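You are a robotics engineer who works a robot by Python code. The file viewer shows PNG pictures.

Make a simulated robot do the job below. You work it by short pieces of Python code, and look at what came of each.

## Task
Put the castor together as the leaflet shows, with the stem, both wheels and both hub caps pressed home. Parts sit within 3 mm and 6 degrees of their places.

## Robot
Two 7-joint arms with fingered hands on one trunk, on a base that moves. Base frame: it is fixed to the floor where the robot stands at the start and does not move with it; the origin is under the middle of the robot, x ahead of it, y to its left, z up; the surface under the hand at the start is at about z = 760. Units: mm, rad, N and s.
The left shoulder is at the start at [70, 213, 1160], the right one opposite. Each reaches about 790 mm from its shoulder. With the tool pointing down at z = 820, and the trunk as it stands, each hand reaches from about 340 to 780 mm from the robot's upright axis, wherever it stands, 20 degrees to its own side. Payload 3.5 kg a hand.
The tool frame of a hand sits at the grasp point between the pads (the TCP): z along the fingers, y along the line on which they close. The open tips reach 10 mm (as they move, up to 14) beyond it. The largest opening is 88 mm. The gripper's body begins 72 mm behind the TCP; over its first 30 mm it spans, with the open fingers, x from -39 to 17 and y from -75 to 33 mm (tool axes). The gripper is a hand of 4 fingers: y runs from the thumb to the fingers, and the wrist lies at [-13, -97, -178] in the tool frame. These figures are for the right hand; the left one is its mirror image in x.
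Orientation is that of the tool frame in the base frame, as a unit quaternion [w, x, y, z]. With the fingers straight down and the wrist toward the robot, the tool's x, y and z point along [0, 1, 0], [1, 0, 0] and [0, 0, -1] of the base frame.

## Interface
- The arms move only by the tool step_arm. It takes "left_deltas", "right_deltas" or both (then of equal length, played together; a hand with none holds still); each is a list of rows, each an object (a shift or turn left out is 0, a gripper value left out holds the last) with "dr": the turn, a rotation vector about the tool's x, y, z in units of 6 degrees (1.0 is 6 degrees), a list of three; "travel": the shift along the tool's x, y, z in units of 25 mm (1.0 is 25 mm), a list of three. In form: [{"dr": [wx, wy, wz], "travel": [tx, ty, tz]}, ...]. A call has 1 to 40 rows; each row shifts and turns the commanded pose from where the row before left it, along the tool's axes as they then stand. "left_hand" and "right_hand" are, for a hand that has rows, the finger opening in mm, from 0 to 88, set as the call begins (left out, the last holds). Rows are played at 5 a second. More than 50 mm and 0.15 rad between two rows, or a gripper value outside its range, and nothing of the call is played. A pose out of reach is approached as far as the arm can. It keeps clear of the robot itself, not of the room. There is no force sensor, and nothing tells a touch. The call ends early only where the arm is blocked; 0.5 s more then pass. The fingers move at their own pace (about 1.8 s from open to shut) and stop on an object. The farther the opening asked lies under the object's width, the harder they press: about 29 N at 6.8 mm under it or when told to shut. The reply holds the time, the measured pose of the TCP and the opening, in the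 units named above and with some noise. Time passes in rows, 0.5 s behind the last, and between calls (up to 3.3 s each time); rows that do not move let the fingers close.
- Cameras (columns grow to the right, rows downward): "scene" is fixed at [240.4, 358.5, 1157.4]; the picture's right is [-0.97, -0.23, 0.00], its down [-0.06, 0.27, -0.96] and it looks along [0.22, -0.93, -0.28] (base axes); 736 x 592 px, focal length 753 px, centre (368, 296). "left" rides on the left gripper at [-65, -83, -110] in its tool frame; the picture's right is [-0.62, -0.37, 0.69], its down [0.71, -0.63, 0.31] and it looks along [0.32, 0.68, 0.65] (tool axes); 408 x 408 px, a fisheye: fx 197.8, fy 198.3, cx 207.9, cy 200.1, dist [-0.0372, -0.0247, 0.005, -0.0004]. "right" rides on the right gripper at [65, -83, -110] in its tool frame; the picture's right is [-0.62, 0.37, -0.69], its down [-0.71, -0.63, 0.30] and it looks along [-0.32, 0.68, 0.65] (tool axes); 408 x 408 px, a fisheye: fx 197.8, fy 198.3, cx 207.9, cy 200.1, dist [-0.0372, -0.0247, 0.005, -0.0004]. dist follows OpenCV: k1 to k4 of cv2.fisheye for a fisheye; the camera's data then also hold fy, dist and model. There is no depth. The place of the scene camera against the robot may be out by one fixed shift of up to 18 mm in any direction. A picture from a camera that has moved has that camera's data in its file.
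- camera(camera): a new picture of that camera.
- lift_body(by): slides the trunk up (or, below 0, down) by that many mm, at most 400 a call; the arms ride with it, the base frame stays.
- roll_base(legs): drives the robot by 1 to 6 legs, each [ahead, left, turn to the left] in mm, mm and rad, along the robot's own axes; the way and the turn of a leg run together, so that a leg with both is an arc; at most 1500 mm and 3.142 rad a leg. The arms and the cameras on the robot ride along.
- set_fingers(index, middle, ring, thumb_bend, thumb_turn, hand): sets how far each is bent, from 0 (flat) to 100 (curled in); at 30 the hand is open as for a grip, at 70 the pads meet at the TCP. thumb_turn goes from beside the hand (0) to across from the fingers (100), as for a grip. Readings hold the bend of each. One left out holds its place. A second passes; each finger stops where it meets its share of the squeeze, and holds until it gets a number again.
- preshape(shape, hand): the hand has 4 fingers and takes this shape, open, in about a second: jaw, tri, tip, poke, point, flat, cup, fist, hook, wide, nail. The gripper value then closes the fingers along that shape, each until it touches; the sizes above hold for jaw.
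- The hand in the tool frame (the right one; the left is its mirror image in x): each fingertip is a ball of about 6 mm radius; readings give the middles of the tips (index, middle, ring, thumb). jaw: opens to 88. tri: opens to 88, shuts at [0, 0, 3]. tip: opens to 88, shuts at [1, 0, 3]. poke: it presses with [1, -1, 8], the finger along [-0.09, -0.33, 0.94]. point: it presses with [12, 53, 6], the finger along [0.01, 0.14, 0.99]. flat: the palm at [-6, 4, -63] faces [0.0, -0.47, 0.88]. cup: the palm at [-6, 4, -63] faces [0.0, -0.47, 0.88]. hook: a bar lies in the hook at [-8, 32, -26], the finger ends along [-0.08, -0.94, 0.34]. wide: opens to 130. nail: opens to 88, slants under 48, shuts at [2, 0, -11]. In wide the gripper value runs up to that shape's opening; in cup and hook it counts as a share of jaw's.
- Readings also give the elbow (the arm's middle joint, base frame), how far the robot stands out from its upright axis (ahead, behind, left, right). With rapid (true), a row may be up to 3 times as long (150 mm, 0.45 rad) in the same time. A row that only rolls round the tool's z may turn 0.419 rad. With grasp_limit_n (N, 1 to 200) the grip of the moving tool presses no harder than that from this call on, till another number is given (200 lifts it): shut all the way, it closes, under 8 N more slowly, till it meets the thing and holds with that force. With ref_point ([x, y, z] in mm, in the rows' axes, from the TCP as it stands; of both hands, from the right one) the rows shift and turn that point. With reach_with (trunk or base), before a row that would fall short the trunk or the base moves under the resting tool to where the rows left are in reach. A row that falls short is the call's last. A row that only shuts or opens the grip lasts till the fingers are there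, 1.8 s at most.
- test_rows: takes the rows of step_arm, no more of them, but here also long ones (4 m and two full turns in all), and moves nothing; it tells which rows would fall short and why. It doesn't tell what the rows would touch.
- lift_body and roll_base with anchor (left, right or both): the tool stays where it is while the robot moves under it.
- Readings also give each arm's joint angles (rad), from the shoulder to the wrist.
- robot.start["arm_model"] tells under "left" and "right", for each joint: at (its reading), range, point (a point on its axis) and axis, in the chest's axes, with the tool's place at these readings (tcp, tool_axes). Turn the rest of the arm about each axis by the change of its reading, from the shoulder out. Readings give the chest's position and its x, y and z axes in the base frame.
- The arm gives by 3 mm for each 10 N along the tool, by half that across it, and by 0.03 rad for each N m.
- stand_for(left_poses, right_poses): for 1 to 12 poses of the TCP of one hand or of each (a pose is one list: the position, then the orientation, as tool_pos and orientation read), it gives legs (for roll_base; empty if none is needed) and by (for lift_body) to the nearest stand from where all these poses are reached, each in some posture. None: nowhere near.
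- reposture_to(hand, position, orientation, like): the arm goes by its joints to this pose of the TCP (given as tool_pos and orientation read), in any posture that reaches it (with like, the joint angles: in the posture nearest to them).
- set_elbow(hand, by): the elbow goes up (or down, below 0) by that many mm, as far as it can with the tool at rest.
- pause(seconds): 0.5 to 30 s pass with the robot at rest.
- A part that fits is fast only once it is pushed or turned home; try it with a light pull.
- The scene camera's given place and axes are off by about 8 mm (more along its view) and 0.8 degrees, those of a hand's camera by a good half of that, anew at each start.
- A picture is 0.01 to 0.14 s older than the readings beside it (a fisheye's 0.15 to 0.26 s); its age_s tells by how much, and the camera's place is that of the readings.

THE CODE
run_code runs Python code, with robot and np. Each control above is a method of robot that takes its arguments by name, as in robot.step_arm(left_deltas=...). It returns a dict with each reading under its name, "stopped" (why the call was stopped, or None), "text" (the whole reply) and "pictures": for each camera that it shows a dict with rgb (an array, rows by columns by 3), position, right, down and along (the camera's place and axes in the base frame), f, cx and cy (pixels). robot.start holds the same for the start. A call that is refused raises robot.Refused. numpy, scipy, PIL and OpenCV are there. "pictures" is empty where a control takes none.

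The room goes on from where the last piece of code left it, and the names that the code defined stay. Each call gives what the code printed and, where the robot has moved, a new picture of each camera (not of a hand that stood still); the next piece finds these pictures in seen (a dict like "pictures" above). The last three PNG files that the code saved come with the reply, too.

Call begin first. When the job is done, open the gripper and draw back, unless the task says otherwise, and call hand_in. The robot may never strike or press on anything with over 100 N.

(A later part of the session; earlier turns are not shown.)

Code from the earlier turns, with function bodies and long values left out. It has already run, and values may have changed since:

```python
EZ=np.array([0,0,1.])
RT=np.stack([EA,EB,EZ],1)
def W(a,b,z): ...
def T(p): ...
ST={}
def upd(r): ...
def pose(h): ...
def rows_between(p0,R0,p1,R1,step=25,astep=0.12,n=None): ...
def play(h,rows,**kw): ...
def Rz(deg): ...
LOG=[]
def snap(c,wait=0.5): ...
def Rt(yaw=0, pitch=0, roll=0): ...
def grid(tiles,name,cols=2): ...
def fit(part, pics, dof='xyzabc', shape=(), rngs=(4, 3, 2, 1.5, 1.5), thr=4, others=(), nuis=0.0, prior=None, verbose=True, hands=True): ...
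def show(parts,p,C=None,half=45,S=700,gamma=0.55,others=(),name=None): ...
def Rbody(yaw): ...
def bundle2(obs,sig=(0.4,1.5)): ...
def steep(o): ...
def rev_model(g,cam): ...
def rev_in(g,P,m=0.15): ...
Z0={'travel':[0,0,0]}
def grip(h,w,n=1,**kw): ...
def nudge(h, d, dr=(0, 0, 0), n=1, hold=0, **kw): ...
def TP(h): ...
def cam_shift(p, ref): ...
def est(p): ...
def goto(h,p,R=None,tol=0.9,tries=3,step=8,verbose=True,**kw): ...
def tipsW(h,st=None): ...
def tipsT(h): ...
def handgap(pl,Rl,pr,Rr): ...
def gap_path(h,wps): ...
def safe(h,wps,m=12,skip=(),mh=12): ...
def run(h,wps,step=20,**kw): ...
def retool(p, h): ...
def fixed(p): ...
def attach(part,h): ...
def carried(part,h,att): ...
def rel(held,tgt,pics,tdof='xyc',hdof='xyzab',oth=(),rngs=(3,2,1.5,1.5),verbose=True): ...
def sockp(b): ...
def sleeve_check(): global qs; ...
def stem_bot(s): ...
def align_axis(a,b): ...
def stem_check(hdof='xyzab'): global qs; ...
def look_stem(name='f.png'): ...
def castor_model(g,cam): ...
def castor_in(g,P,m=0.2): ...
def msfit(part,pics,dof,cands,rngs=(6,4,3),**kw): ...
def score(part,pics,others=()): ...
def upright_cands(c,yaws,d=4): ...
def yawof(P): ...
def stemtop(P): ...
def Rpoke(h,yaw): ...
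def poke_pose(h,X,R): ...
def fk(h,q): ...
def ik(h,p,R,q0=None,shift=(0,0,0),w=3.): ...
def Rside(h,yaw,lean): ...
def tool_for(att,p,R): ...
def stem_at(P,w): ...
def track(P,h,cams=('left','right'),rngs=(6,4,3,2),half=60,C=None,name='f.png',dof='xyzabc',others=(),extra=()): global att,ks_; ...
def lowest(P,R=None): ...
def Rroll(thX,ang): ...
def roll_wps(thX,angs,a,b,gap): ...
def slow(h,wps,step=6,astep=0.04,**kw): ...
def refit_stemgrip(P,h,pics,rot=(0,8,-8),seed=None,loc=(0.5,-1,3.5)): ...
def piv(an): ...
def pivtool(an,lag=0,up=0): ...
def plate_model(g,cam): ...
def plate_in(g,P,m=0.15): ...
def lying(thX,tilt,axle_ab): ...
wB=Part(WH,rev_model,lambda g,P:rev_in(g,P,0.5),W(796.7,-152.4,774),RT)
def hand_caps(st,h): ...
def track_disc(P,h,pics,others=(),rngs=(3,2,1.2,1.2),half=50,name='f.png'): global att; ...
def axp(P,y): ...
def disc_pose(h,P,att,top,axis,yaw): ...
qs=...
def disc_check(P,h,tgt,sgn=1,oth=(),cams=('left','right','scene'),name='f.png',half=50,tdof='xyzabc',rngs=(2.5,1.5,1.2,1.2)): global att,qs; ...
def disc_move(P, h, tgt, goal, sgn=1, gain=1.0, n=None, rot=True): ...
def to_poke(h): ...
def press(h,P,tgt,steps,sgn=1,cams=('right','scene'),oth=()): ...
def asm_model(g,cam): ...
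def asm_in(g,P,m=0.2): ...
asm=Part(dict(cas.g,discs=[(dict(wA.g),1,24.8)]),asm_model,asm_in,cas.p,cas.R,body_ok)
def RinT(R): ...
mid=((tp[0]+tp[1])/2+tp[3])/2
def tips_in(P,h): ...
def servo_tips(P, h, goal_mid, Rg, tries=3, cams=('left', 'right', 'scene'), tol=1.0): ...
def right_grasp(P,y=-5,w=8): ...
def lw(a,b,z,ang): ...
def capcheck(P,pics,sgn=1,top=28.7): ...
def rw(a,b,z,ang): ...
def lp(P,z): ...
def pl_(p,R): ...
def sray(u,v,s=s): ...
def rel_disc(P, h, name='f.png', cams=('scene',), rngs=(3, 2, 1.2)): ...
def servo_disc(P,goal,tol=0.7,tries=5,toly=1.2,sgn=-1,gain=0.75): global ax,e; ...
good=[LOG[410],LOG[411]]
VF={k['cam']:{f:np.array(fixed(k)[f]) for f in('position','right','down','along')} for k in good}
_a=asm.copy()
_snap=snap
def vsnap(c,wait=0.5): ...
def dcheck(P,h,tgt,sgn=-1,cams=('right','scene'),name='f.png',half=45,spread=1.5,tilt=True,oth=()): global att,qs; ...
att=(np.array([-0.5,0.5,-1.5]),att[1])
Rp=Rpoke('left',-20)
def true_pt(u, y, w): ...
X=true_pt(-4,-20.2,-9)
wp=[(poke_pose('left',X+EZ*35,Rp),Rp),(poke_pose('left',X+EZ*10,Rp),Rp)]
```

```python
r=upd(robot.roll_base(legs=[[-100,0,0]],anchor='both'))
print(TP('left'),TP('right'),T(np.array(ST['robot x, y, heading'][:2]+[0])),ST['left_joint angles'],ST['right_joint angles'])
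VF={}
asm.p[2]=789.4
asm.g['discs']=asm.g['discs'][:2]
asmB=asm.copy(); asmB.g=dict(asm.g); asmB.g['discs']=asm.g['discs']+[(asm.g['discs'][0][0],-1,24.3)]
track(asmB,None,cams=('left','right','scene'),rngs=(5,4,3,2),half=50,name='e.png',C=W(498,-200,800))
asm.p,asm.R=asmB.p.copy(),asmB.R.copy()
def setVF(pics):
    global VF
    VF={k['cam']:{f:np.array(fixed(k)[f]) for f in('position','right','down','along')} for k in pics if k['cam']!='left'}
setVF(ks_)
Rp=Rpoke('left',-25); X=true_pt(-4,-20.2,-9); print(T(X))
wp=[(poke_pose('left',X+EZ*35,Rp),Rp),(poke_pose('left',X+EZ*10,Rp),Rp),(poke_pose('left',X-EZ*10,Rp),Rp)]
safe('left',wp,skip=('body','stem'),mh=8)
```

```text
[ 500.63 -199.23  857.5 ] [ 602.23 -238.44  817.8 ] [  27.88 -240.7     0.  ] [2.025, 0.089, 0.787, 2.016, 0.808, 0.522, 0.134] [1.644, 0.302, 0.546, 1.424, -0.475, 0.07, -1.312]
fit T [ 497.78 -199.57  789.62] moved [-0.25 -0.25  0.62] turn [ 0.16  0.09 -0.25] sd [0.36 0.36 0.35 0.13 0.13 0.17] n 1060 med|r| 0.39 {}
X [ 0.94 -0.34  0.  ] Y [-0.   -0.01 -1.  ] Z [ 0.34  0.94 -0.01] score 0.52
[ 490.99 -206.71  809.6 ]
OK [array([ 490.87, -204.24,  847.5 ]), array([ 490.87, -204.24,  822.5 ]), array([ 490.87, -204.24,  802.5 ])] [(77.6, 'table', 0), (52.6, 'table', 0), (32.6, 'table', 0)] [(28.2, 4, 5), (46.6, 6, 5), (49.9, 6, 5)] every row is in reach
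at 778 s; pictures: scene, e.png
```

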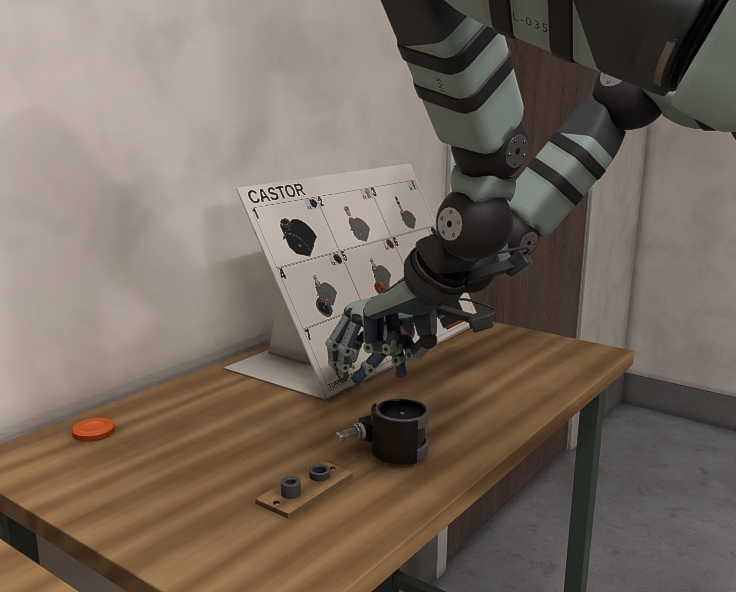

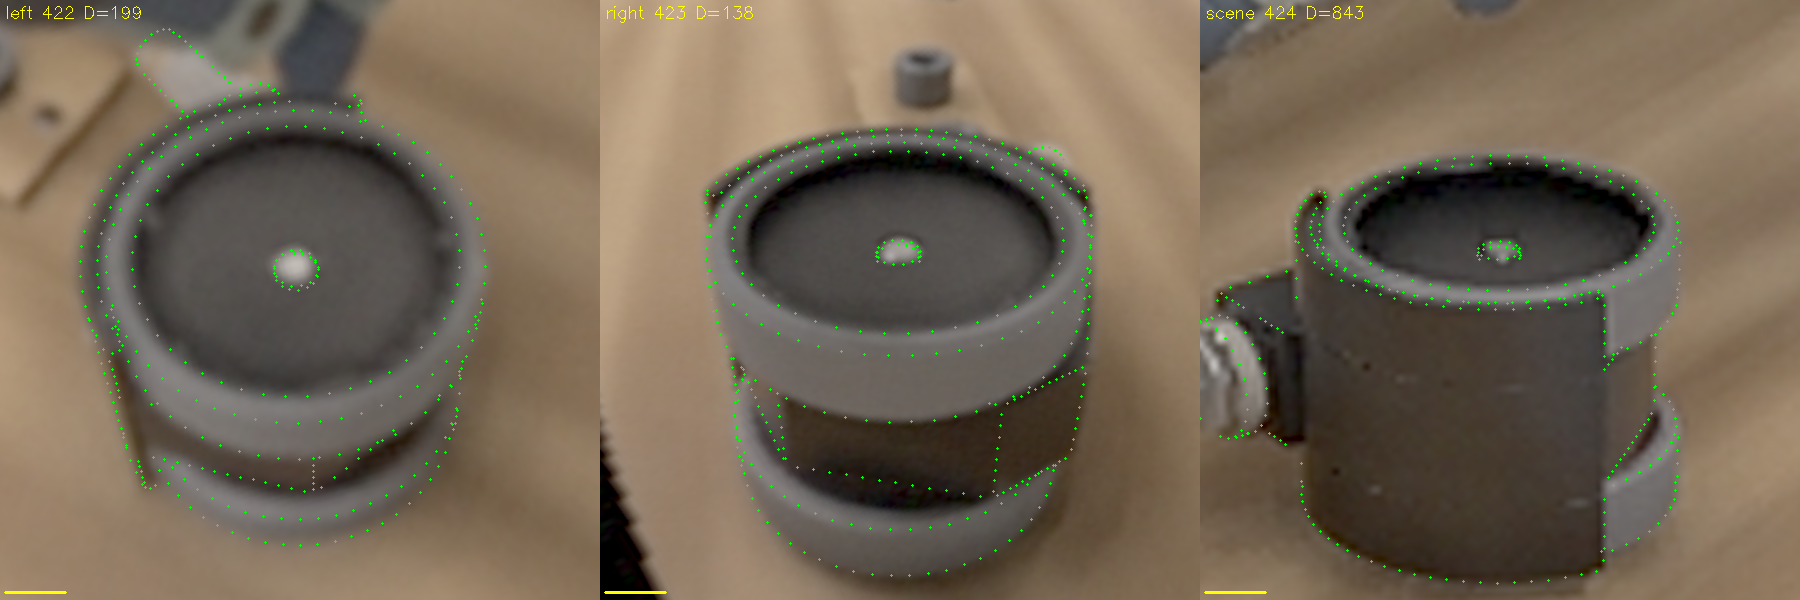

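```python
wB.p=axp(asm,-24.3); wB.R=align_axis(wB.R[:,2],-asm.R[:,1])@wB.R
run('left',wp[:1],step=8); goto('left',*wp[1],step=5)
e,ax=dcheck(wB,None,asm,name='e.png'); print('tip',tipsT('left')[0])
def press2(h,P,tgt,steps,sgn=-1,name='f.png'):
    z0=TP(h)[2]; cmd=0
    for dz in steps:
        r=nudge(h,(0,0,-dz),n=int(np.ceil(dz*1.5)),hold=2); cmd+=dz
        print('cmd',cmd,'moved %.1f'%(z0-TP(h)[2]),'give %.1f'%(cmd-z0+TP(h)[2]),ST[h+'_fingertips'][0],'tip',tipsT(h)[0],end=' | ')
        e,ax=dcheck(P,None,tgt,sgn=sgn,name=name)
        if r.get('stopped') or np.linalg.norm(T(tgt.R[:,1])[:2])>0.1: print('abort'); break
    return cmd
cmd=press2('left',wB,asm,[7,4,4])
```

```text
left at T [ 491.29 -205.1   848.4 ] err [-0.42  0.86 -0.9 ] [ 0.18  0.02 -0.04] w 0.0 j [1.922, 0.281, 0.428, 2.159, -0.29, 0.941, -0.888] elbow [ 375.69   41.59 1226.8 ]
left at T [ 490.96 -204.59  822.7 ] err [-0.09  0.35 -0.2 ] [ 0.19 -0.   -0.15] w 0.0 j [1.836, 0.25, 0.387, 2.096, -0.403, 0.953, -0.963]
bottom in body [ -0.29 -11.38   0.76] tilt deg [-0.53 -1.19] body [ 497.72 -200.22  790.26] [0.01 0.   1.  ] sc 0.54 0.58 
tip [ 491.05 -206.97  819.81]
cmd 7 moved 6.2 give 0.8 [-2.2, 0.8, 2.7] tip [ 492.05 -207.19  814.44] | bottom in body [ -0.3  -11.46   0.75] tilt deg [-0.43 -1.06] body [ 497.75 -199.8   789.89] [ 0. -0.  1.] sc 0.51 0.58 
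cmd 11 moved 5.4 give 5.6 [-2.2, 0.8, 2.7] tip [ 492.06 -207.96  815.25] | bottom in body [ -0.2  -11.91   0.24] tilt deg [ 0.06 -0.71] body [ 498.24 -199.92  789.62] [ 0.   -0.01  1.  ] sc 0.53 0.58 
cmd 15 moved 6.5 give 8.5 [-2.1, 0.4, 1.6] tip [ 491.67 -207.17  815.05] | bottom in body [ -0.1  -11.85   0.55] tilt deg [ 0.31 -0.5 ] body [ 498.67 -200.29  789.28] [-0.   -0.01  1.  ] sc 0.53 0.58
at 790 s; pictures: scene, left, e.png, f.png
```

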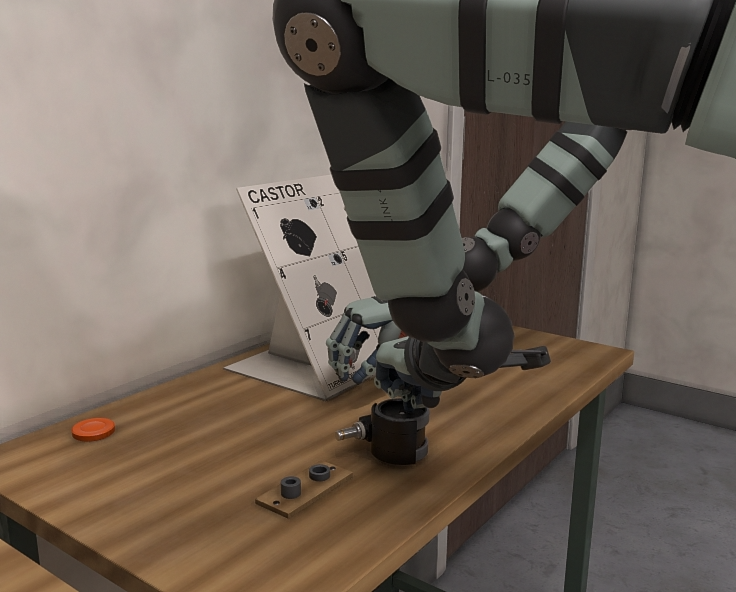

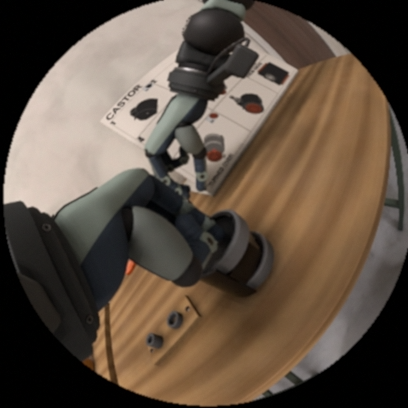

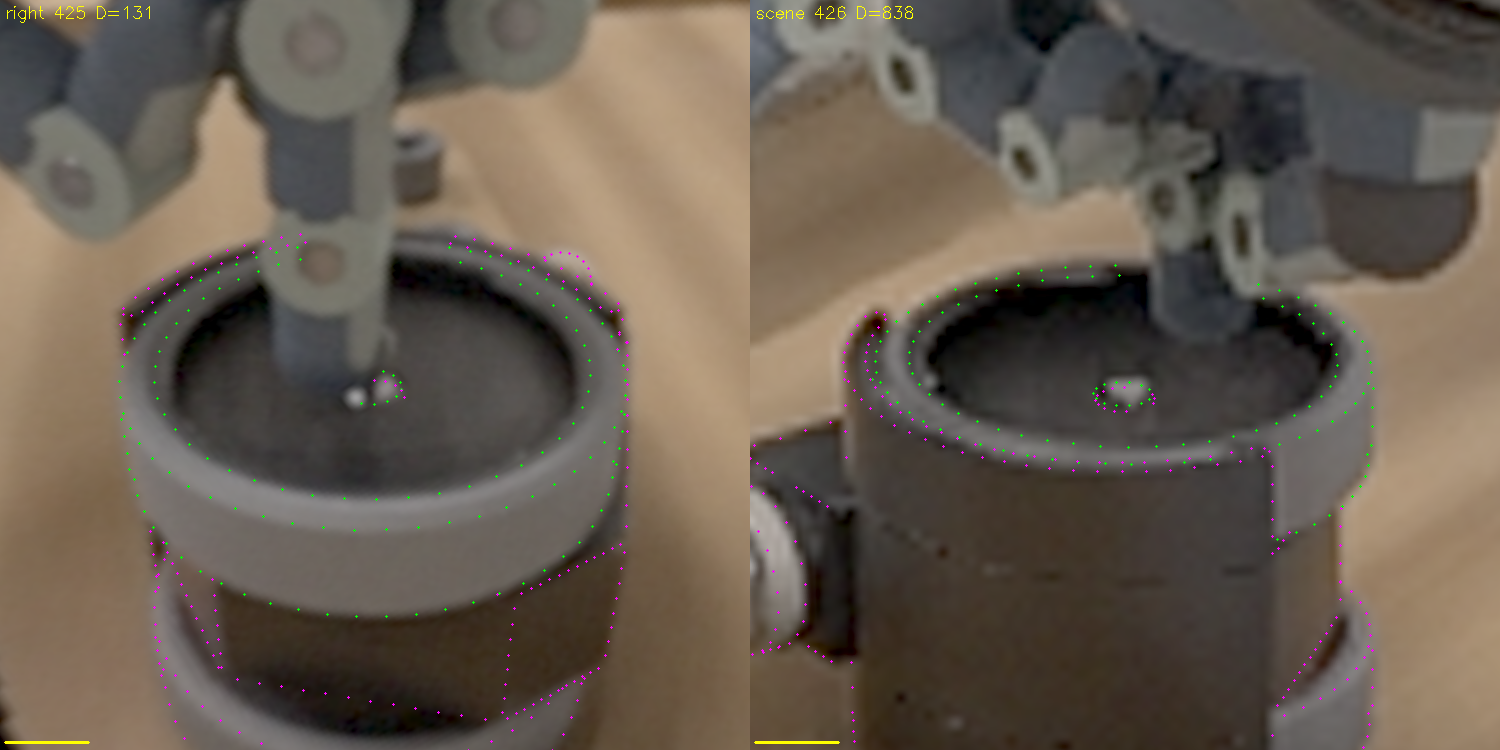

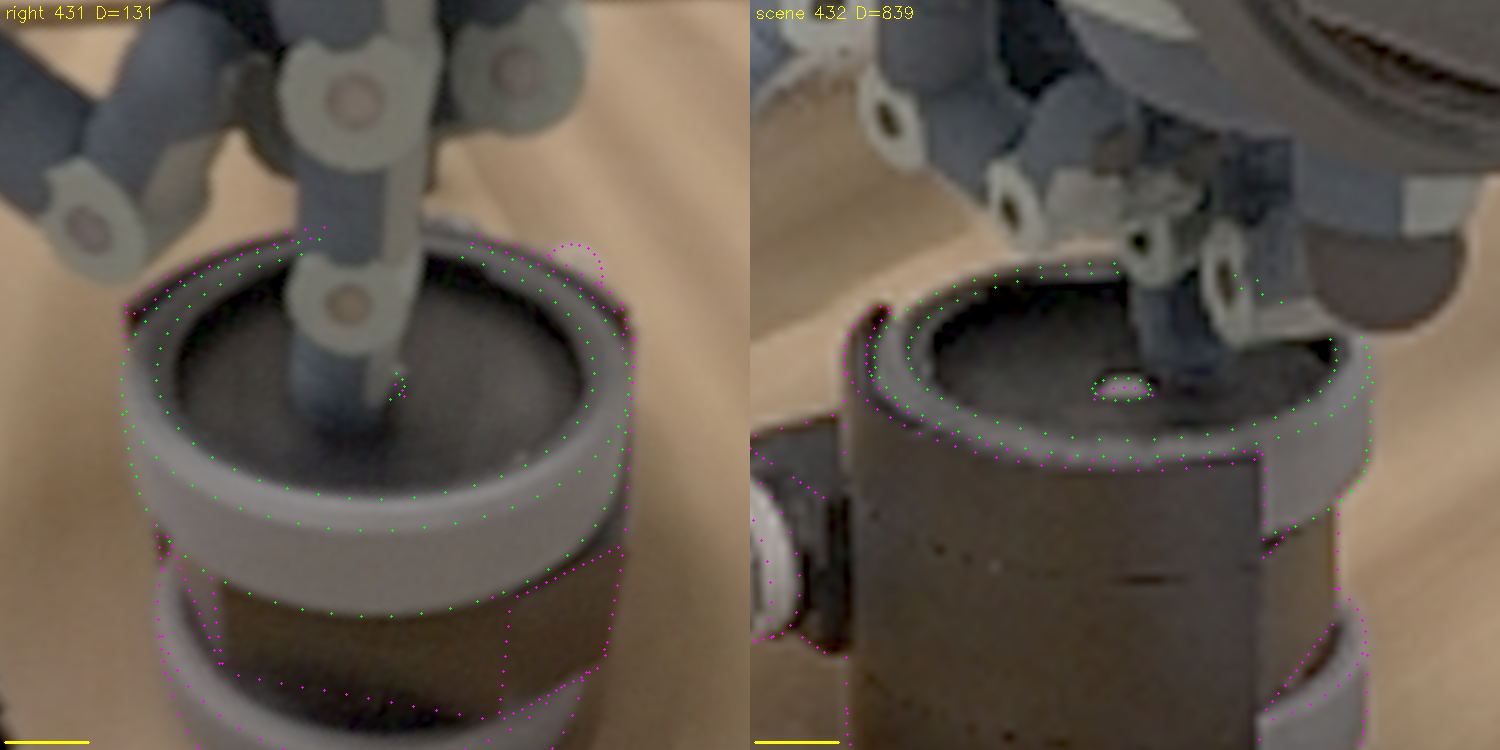

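```python
cmd+=press2('left',wB,asm,[3.5])
nudge('left',(0,0,cmd),n=10,hold=1); nudge('left',(0,0,35),n=4,hold=1); print(TP('left'))
e,ax=dcheck(wB,None,asm,name='e.png')
```

```text
cmd 3.5 moved -1.0 give 4.5 [-3.0, -6.1, 0.1] tip [ 487.39 -205.25  815.31] | bottom in body [  0.59 -11.8    1.38] tilt deg [-0.74 -0.08] body [ 496.79 -199.94  788.44] [-0.02 -0.02  1.  ] sc 0.43 0.56 
[ 491.18 -203.08  858.7 ]
bottom in body [  1.37 -11.68   1.87] tilt deg [-0.36  0.65] body [ 495.17 -199.67  789.6 ] [-0.02 -0.02  1.  ] sc 0.44 0.60
at 796 s; pictures: scene, left, f.png, e.png
```

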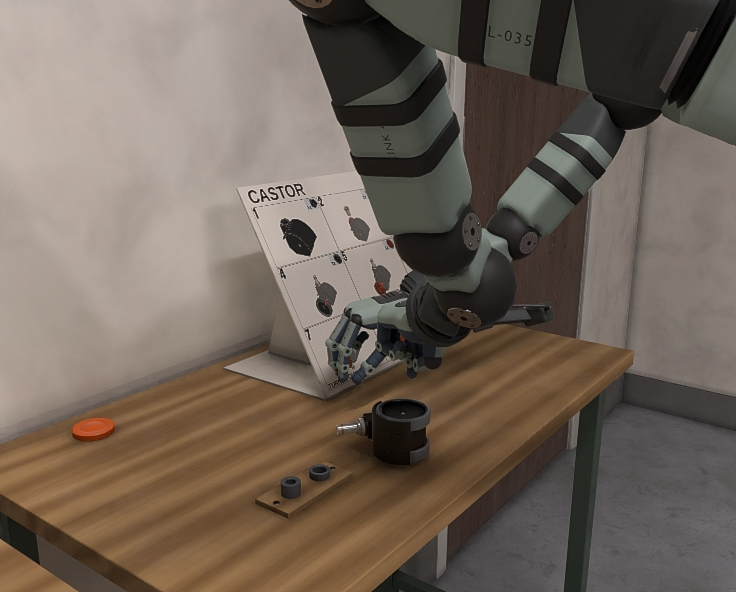

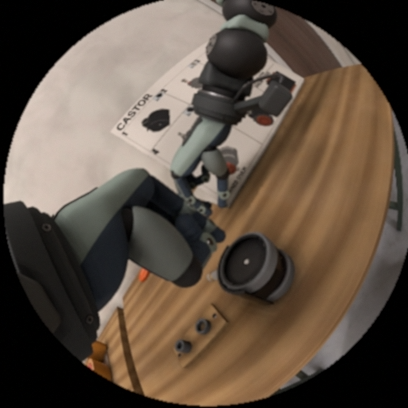

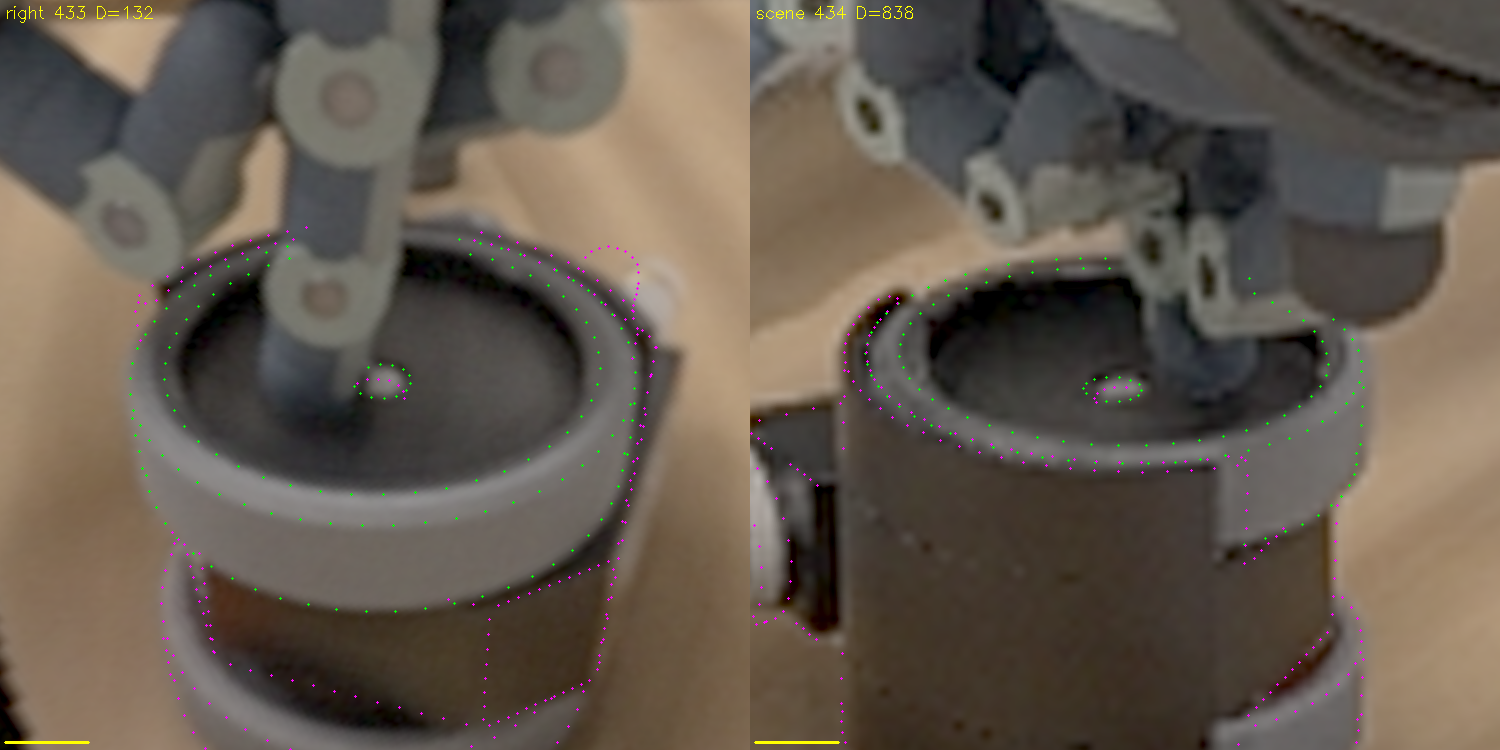

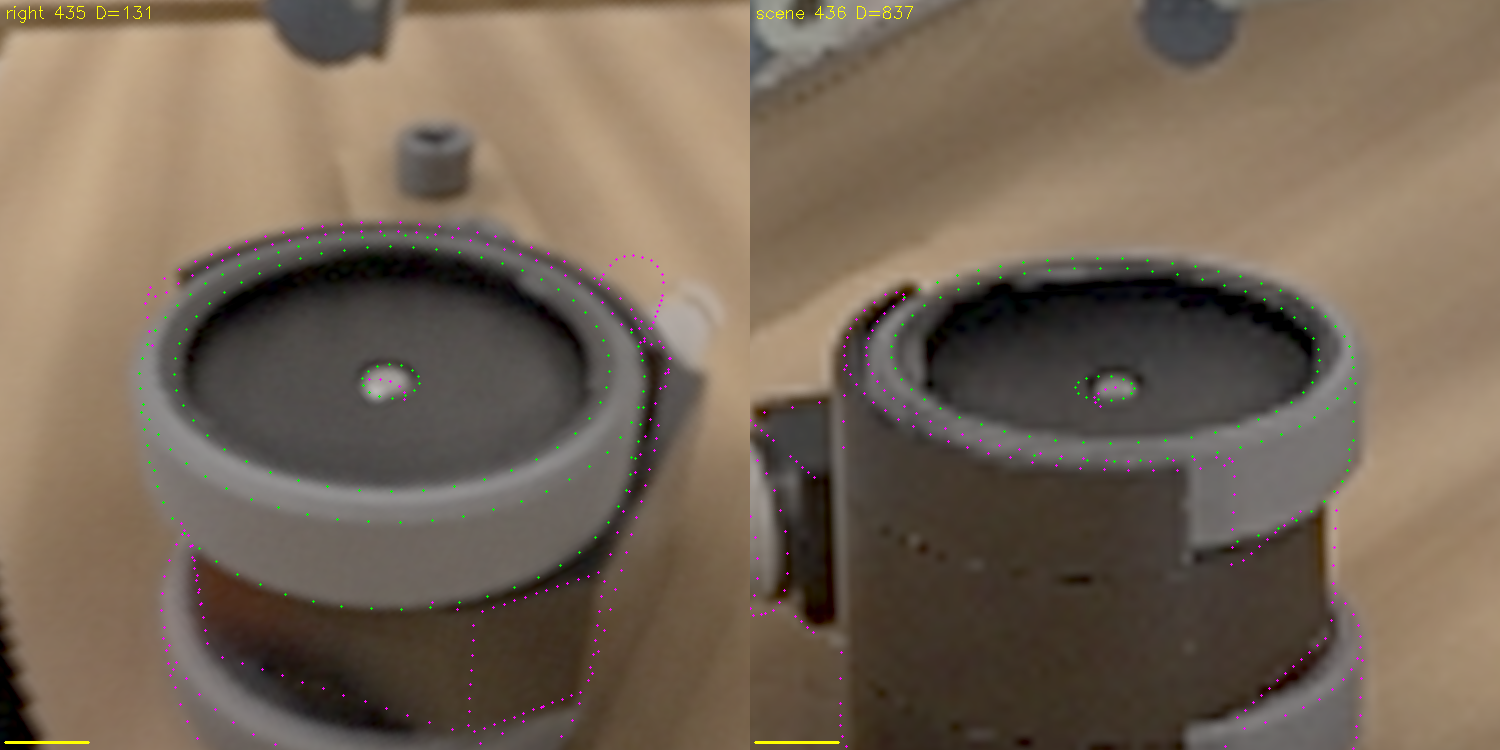

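```python
asmB.g['discs']=asm.g['discs'][:2]+[(asm.g['discs'][0][0],-1,24.8)]
def refit(P,cams=('left','right','scene'),yaws=(-12,-6,0,6,12),name='e.png',C=None):
    global ks_
    ks_=[snap(c,0.5 if i==0 else 0) for i,c in enumerate(cams)]
    R0=align_axis(P.R[:,1],-EZ)@P.R; p0=P.p.copy(); p0[2]=789.4
    msfit(P,ks_,'xyzc',[(p0,Rz(y)@R0) for y in yaws],rngs=(5,3,2))
    fit(P,ks_,rngs=(2,1.5),nuis=1)
    print('X',T(P.R[:,0]),'Y',T(P.R[:,1]),'score %.2f'%score(P,[fixed(k) for k in ks_]))
    grid([show(P,fixed(k),C=axp(P,-10),half=55,S=600) for k in ks_],name,len(ks_))
asmB.p,asmB.R=asm.p.copy(),asm.R.copy()
refit(asmB,yaws=(-20,-15,-10,-5,0)); asm.p,asm.R=asmB.p.copy(),asmB.R.copy(); setVF(ks_)
thX=np.degrees(np.arctan2(T(asm.R[:,0])[1],T(asm.R[:,0])[0])); print(thX)
```

```text
best score 0.48
fit T [ 495.93 -200.49  789.32] moved [-0.57 -0.68  0.58] turn [-0.19  0.21 -0.03] sd [0.35 0.35 0.35 0.12 0.11 0.15] n 1102 med|r| 0.35 {}
X [ 0.81 -0.58 -0.  ] Y [-0. -0. -1.] score 0.52
-35.78358816453511
at 797 s; pictures: scene, e.png
```

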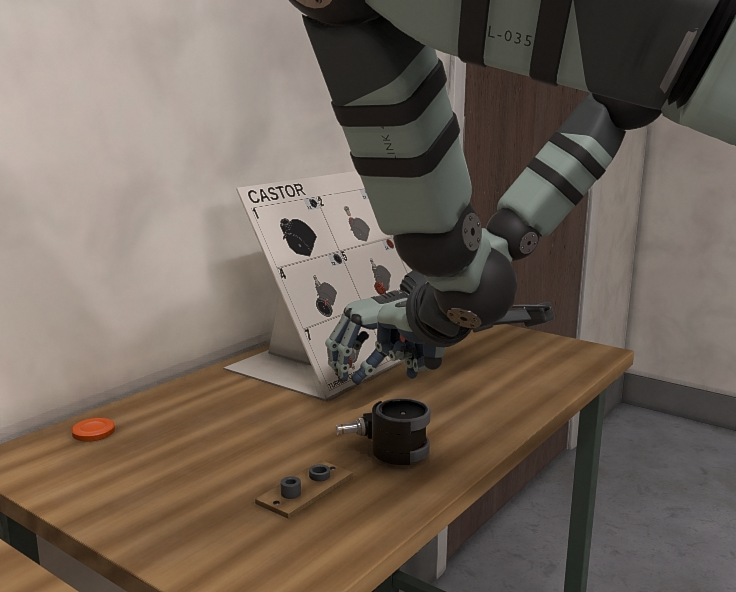

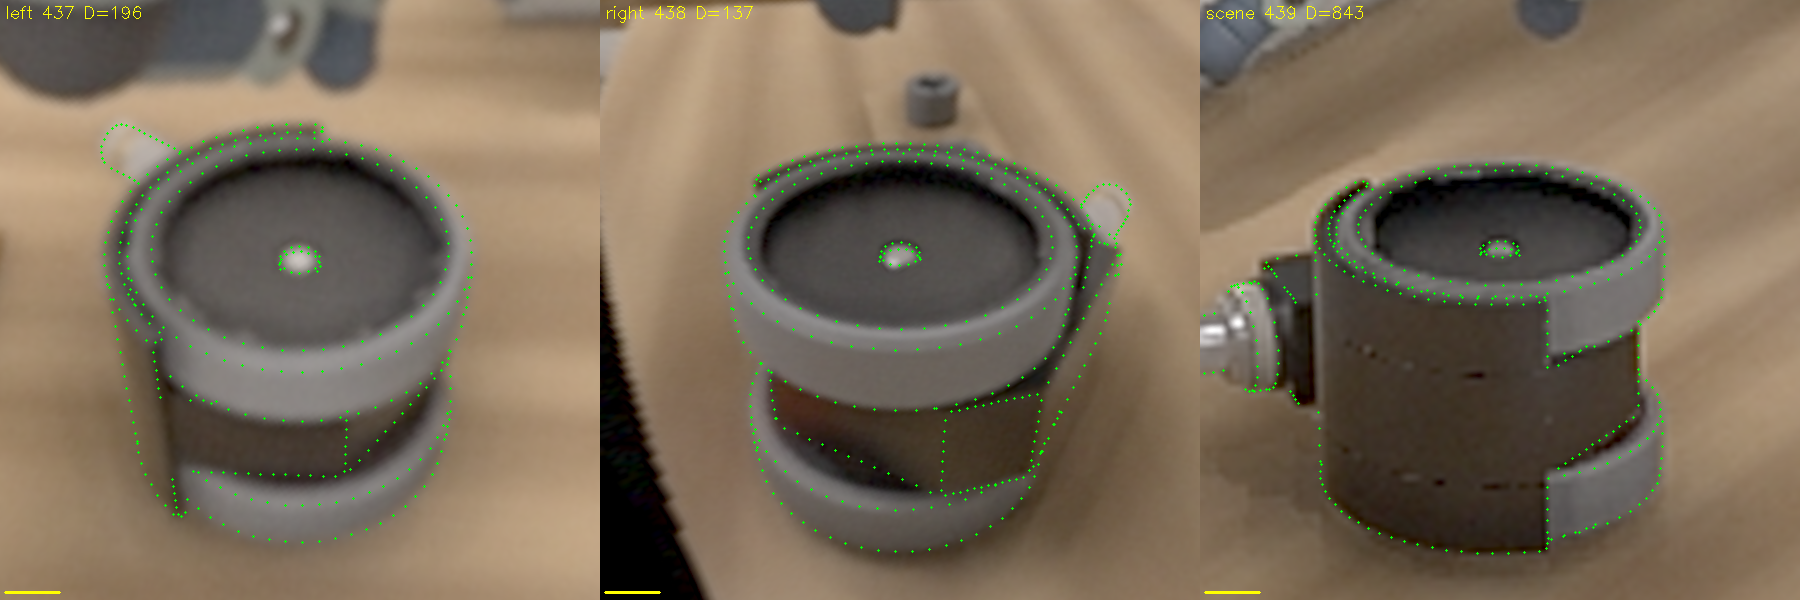

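```python
Rg=Rt(thX+8); pg=axp(asmB,-18.5)-Rg@mid
p0,R0=pose('left')
wp=[(pg+EZ*60,Rg)]
if safe('left',wp,skip=('body','stem'),mh=8):
    run('left',wp,step=8)
    upd(robot.preshape(shape='tri',hand='left')); grip('left',75,n=3)
    goto('left',pg+EZ*20,Rg,step=7); 
    track(asmB,None,cams=('left','right','scene'),rngs=(3,2),name='e.png'); X=tips_in(asmB,'left')
    m=((X[0]+X[1])/2+X[3])/2; d=np.array([0,-18.5,0])-m
    p0,R0=pose('left'); play('left',rows_between(p0,R0,p0+asmB.R@d,Rg,step=3)+[Z0,Z0])
    track(asmB,None,cams=('left','right','scene'),rngs=(3,2)); X=tips_in(asmB,'left')
```

```text
OK [array([ 495.84, -200.69,  870.12])] [(89.3, 'table', 0)] [(31.1, 6, 5)] every row is in reach
left at T [ 496.08 -200.53  867.3 ] err [-0.24 -0.15  2.82] [ 0.08  0.08 -0.09] w 0.0 j [2.143, 0.157, 0.597, 2.065, 0.344, 0.443, -0.4] elbow [ 360.27    3.82 1296.2 ]
left ask 75 width 76.2 tips [[-6.2, 40.9, 5.4], [8.1, 44.0, 2.7], [21.0, -6.9, -46.6], [-0.8, -44.0, 1.8]] [35.0, 36.0, 95.0, 37.0, 98.0]
left at T [ 496.65 -200.61  830.2 ] err [-0.82 -0.08 -0.08] [ 0.08 -0.08  0.13] w 76.2 j [2.03, 0.131, 0.559, 2.004, 0.291, 0.506, -0.445]
fit T [ 495.94 -199.93  789.03] moved [-0.41 -0.25  0.38] turn [-0.07  0.17  0.17] sd [0.35 0.35 0.35 0.13 0.12 0.17] n 947 med|r| 0.35 {}
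X [ 0.81 -0.59 -0.  ] Y [-0. -0. -1.] Z [ 0.59  0.81 -0.  ] score 0.50
left tips in body [[44.2, -36.2, -0.9], [43.4, -38.8, 14.0], [-9.0, -87.9, 19.3], [-42.4, -39.3, -7.3]] ang [  -1.   18.  115. -170.] r [44.2 45.6 21.3 43. ]
fit T [ 495.81 -200.03  788.95] moved [-0.28 -0.36  0.31] turn [ 0.    0.37 -0.22] sd [0.35 0.35 0.35 0.13 0.13 0.2 ] n 873 med|r| 0.37 {}
X [ 0.82 -0.58 -0.  ] Y [-0. -0. -1.] Z [ 0.58  0.82 -0.  ] score 0.44
left tips in body [[42.0, -18.9, -0.7], [41.6, -21.4, 14.2], [-10.2, -71.1, 20.7], [-44.6, -22.9, -5.7]] ang [  -1.   19.  116. -173.] r [42.  43.9 23.1 45. ]
at 807 s; pictures: scene, left, e.png, f.png
```

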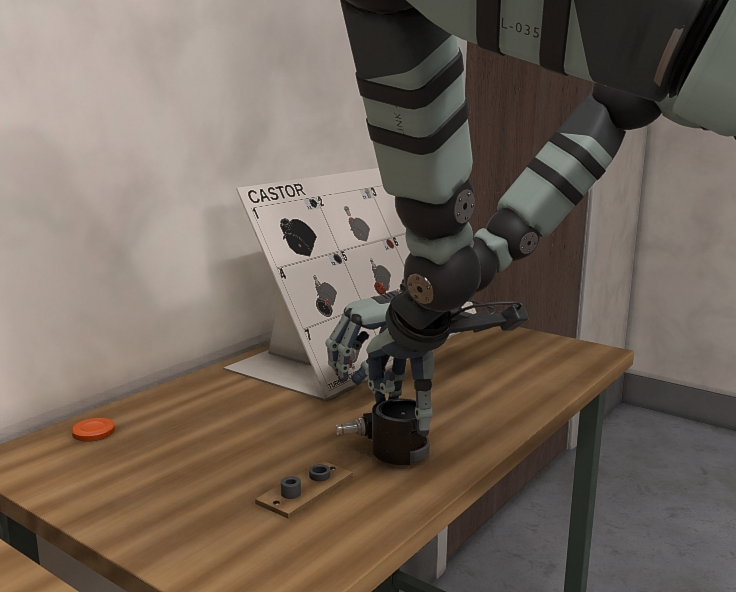

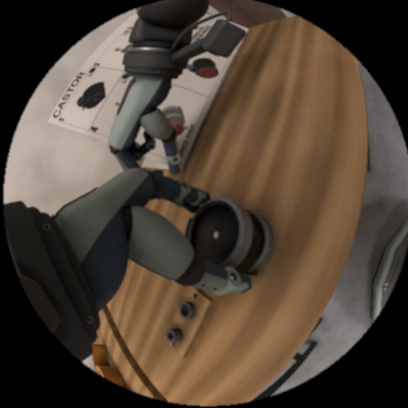

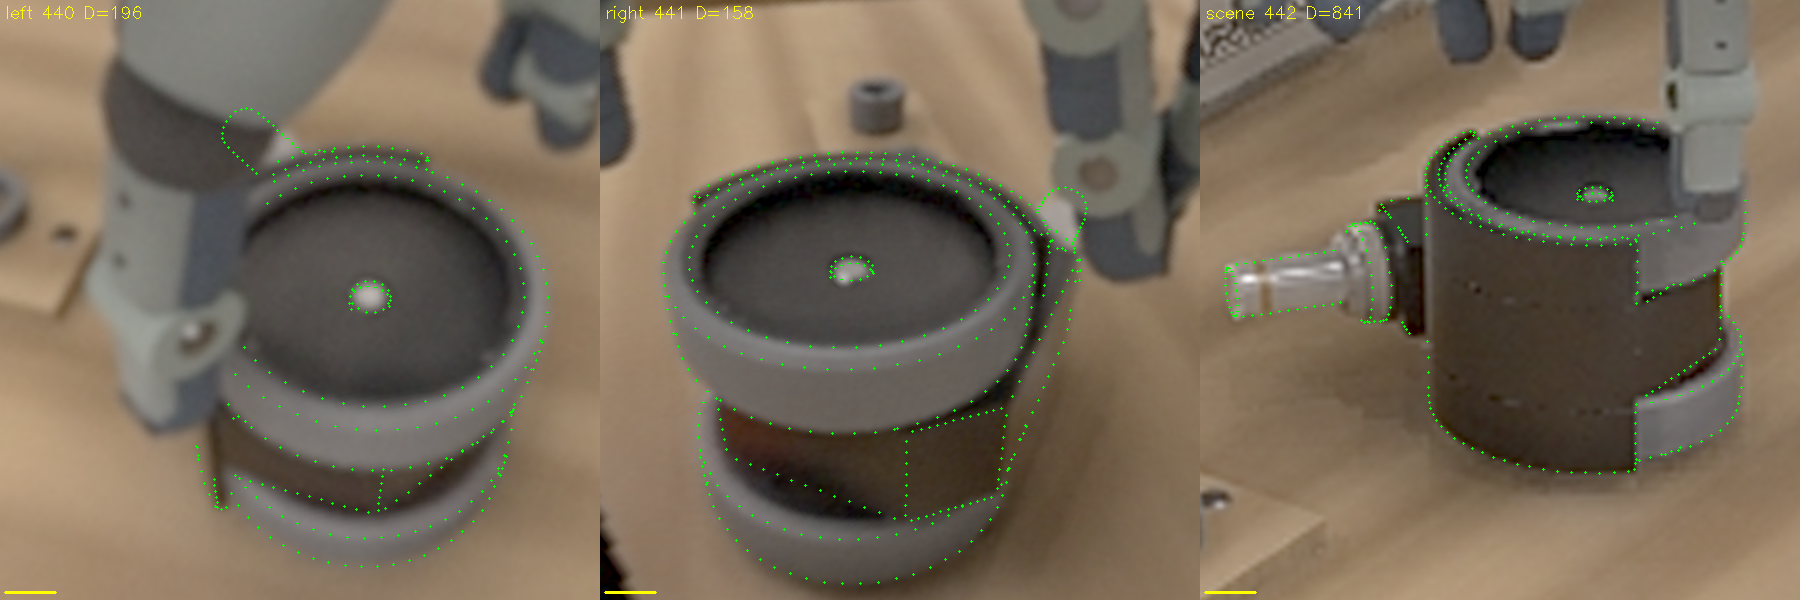

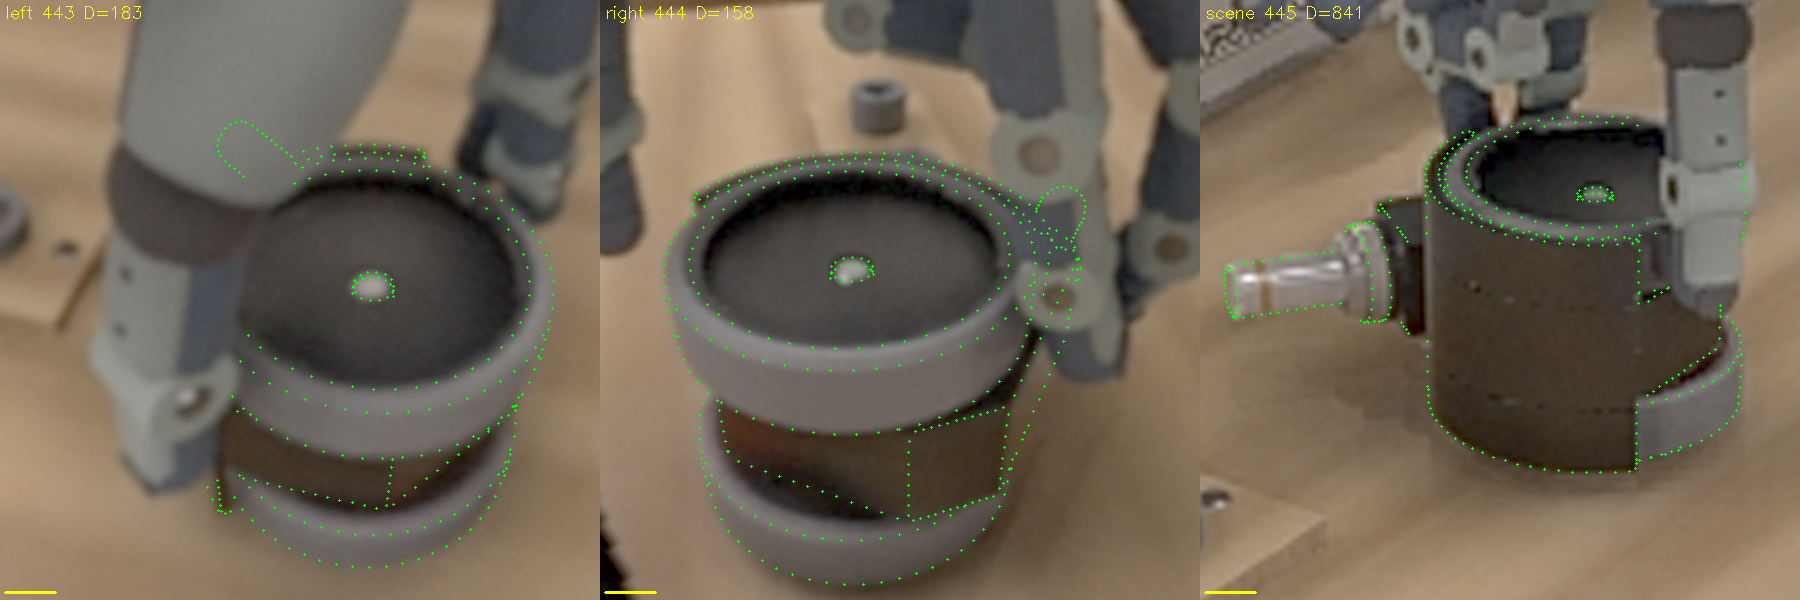

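```python
p0,R0=pose('left'); play('left',rows_between(p0,R0,p0+asmB.R@np.array([1.0,2.6,-0.4]),R0,n=2)+[Z0,Z0]); tips_in(asmB,'left')
grip('left',50,n=10,grasp_limit_n=7); grip('left',42,n=4,grasp_limit_n=18)
track(asmB,None,cams=('left','right','scene'),rngs=(3,2),name='e.png'); tips_in(asmB,'left'); att=attach(asmB,'left'); z0=T(asmB.p)[2]
nudge('left',(0,0,6),n=4,hold=2)
track(asmB,'left',cams=('left','right','scene'),rngs=(4,3,2)); tips_in(asmB,'left'); print('rise',T(asmB.p)[2]-z0)
```

```text
left tips in body [[41.9, -15.2, -3.2], [41.5, -17.8, 11.7], [-10.4, -67.4, 18.2], [-44.7, -19.2, -8.2]] ang [  -4.   16.  120. -170.] r [42.  43.1 20.9 45.5]
left ask 50 width 54.3 tips [[-7.0, 33.2, 3.3], [6.9, 33.9, 3.1], [20.9, -4.6, -54.2], [0.0, -32.9, 3.4]] [45.0, 45.0, 100.0, 46.0, 99.0]
left ask 42 width 49.9 tips [[-8.0, 33.5, 2.0], [6.9, 33.9, 3.1], [20.5, -3.7, -54.8], [-0.4, -32.0, 3.2]] [45.0, 45.0, 100.0, 50.0, 99.0]
fit T [ 496.04 -200.16  789.16] moved [-0.24 -0.22  0.42] turn [-0.15 -0.02  0.29] sd [0.36 0.34 0.35 0.13 0.13 0.25] n 844 med|r| 0.37 {}
X [ 0.85 -0.52 -0.01] Y [-0.  0. -1.] Z [0.52 0.85 0.  ] score 0.47
left tips in body [[32.2, -18.5, -7.7], [31.7, -17.4, 7.2], [-6.5, -75.3, 18.7], [-33.7, -17.4, -4.0]] ang [ -13.   13.  109. -173.] r [33.1 32.5 19.8 33.9]
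fit T [ 497.13 -200.06  794.56] moved [-0.19 -0.22  0.58] turn [-0.18 -0.29 -0.01] sd [0.35 0.34 0.34 0.12 0.13 0.25] n 847 med|r| 0.32 {}
X [ 0.86 -0.51 -0.01] Y [-0.03 -0.03 -1.  ] Z [ 0.51  0.86 -0.04] score 0.50
left in-hand change [-1.34 -0.27  0.51] [ 0.4  -2.21 -0.53] w 49.4 [[-8.0, 33.5, 2.0], [6.9, 33.9, 3.1], [20.5, -3.7, -54.8], [-0.4, -32.0, 3.2]]
left tips in body [[32.2, -18.9, -7.4], [31.9, -18.3, 7.5], [-6.5, -76.5, 17.1], [-33.6, -17.6, -3.0]] ang [ -13.   13.  111. -175.] r [33.1 32.8 18.3 33.7]
rise 5.390333328536599
at 814 s; pictures: scene, left, e.png, f.png
```

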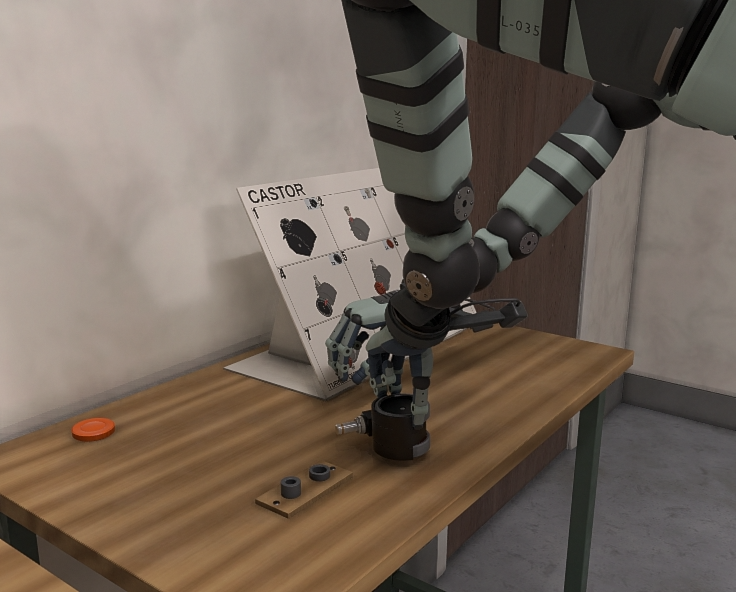

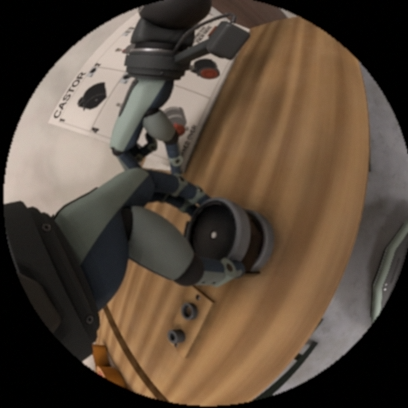

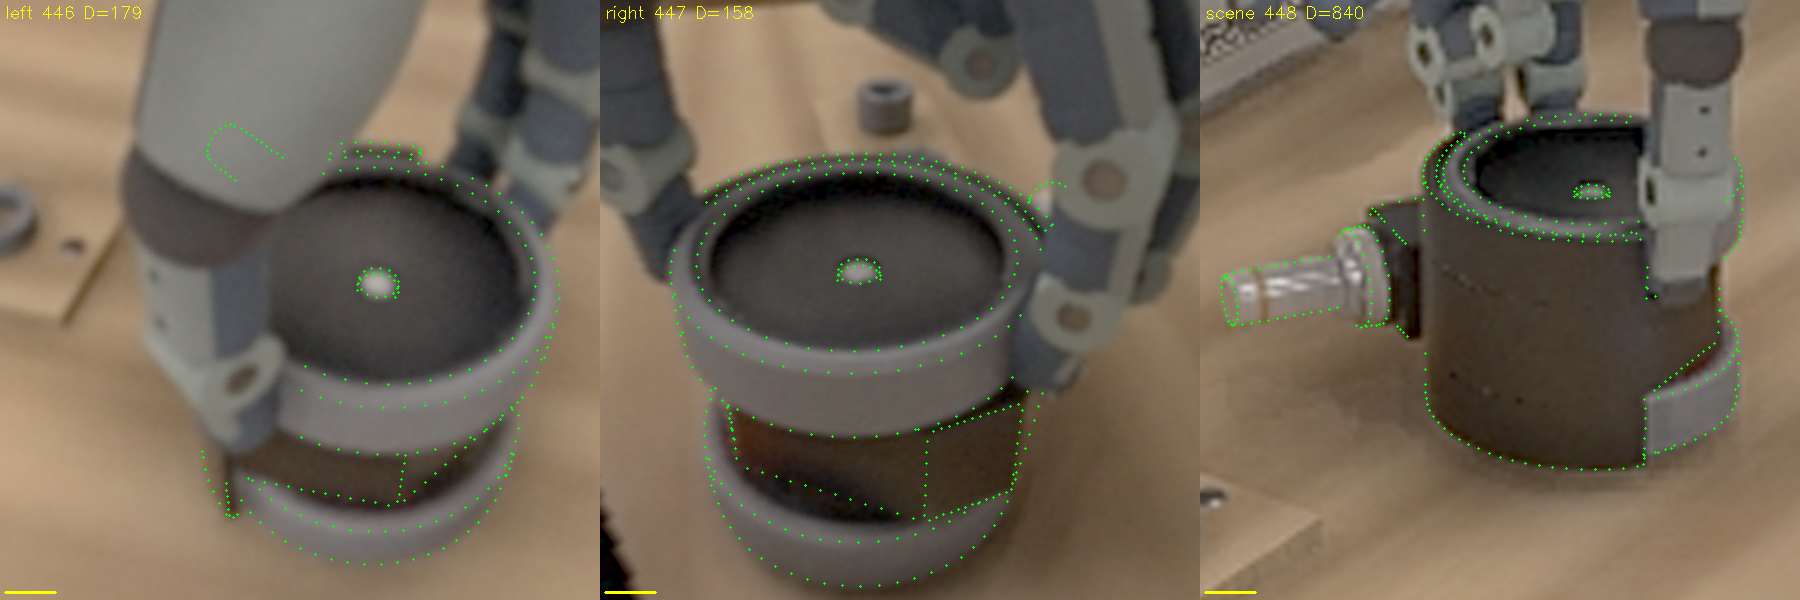

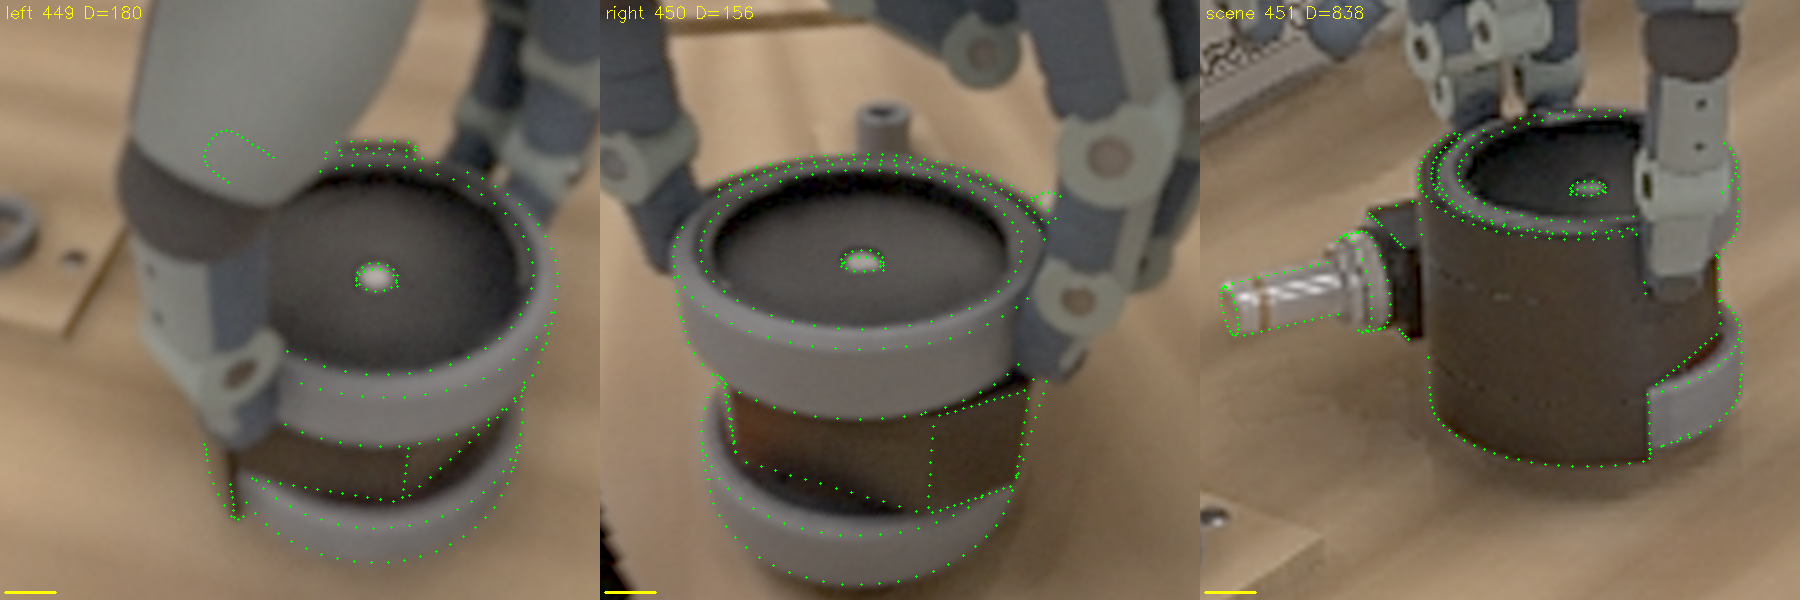

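```python
nudge('left',(0,0,-6.3),n=5,hold=2)
track(asmB,'left',cams=('left','right','scene'),rngs=(4,3,2),name='e.png'); print('lowest',T(asmB.p)[2]+lowest(asmB))
if T(asmB.p)[2]+lowest(asmB)>761.3: nudge('left',(0,0,-1.5),n=2,hold=2)
grip('left',48,n=3,grasp_limit_n=8); grip('left',72,n=5)
nudge('left',(0,0,50),n=8,hold=1)
refit(asmB,yaws=(-5,0,5),name='f.png')
```

```text
fit T [ 496.75 -200.73  789.2 ] moved [-0.61 -0.1   0.57] turn [-0.09  0.41 -0.27] sd [0.35 0.34 0.35 0.13 0.13 0.24] n 864 med|r| 0.35 {}
X [ 0.85 -0.53 -0.01] Y [-0.01 -0.01 -1.  ] Z [ 0.53  0.85 -0.01] score 0.47
left in-hand change [-0.72 -1.3  -1.43] [-0.11  1.53  1.37] w 49.4 [[-8.0, 33.5, 2.0], [6.5, 33.2, 2.0], [20.5, -3.7, -54.8], [-1.5, -32.0, 2.1]]
lowest 760.2431240504624
left ask 48 width 52.7 tips [[-8.0, 33.5, 2.0], [6.5, 33.2, 2.0], [20.5, -3.7, -54.8], [-0.4, -32.5, 3.3]] [45.0, 45.0, 100.0, 47.0, 99.0]
left ask 72 width 72.7 tips [[-8.5, 41.9, 3.6], [7.0, 41.7, 3.5], [21.5, -6.1, -47.1], [0.1, -42.6, 3.3]] [37.0, 37.0, 95.0, 37.0, 98.0]
best score 0.49
fit T [ 496.35 -200.31  789.4 ] moved [-0.79 -0.19  0.8 ] turn [-0.01  0.15 -0.04] sd [0.36 0.36 0.35 0.13 0.12 0.15] n 1055 med|r| 0.34 {}
X [ 0.83 -0.56 -0.  ] Y [-0. -0. -1.] score 0.52
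at 822 s; pictures: scene, left, e.png, f.png
```

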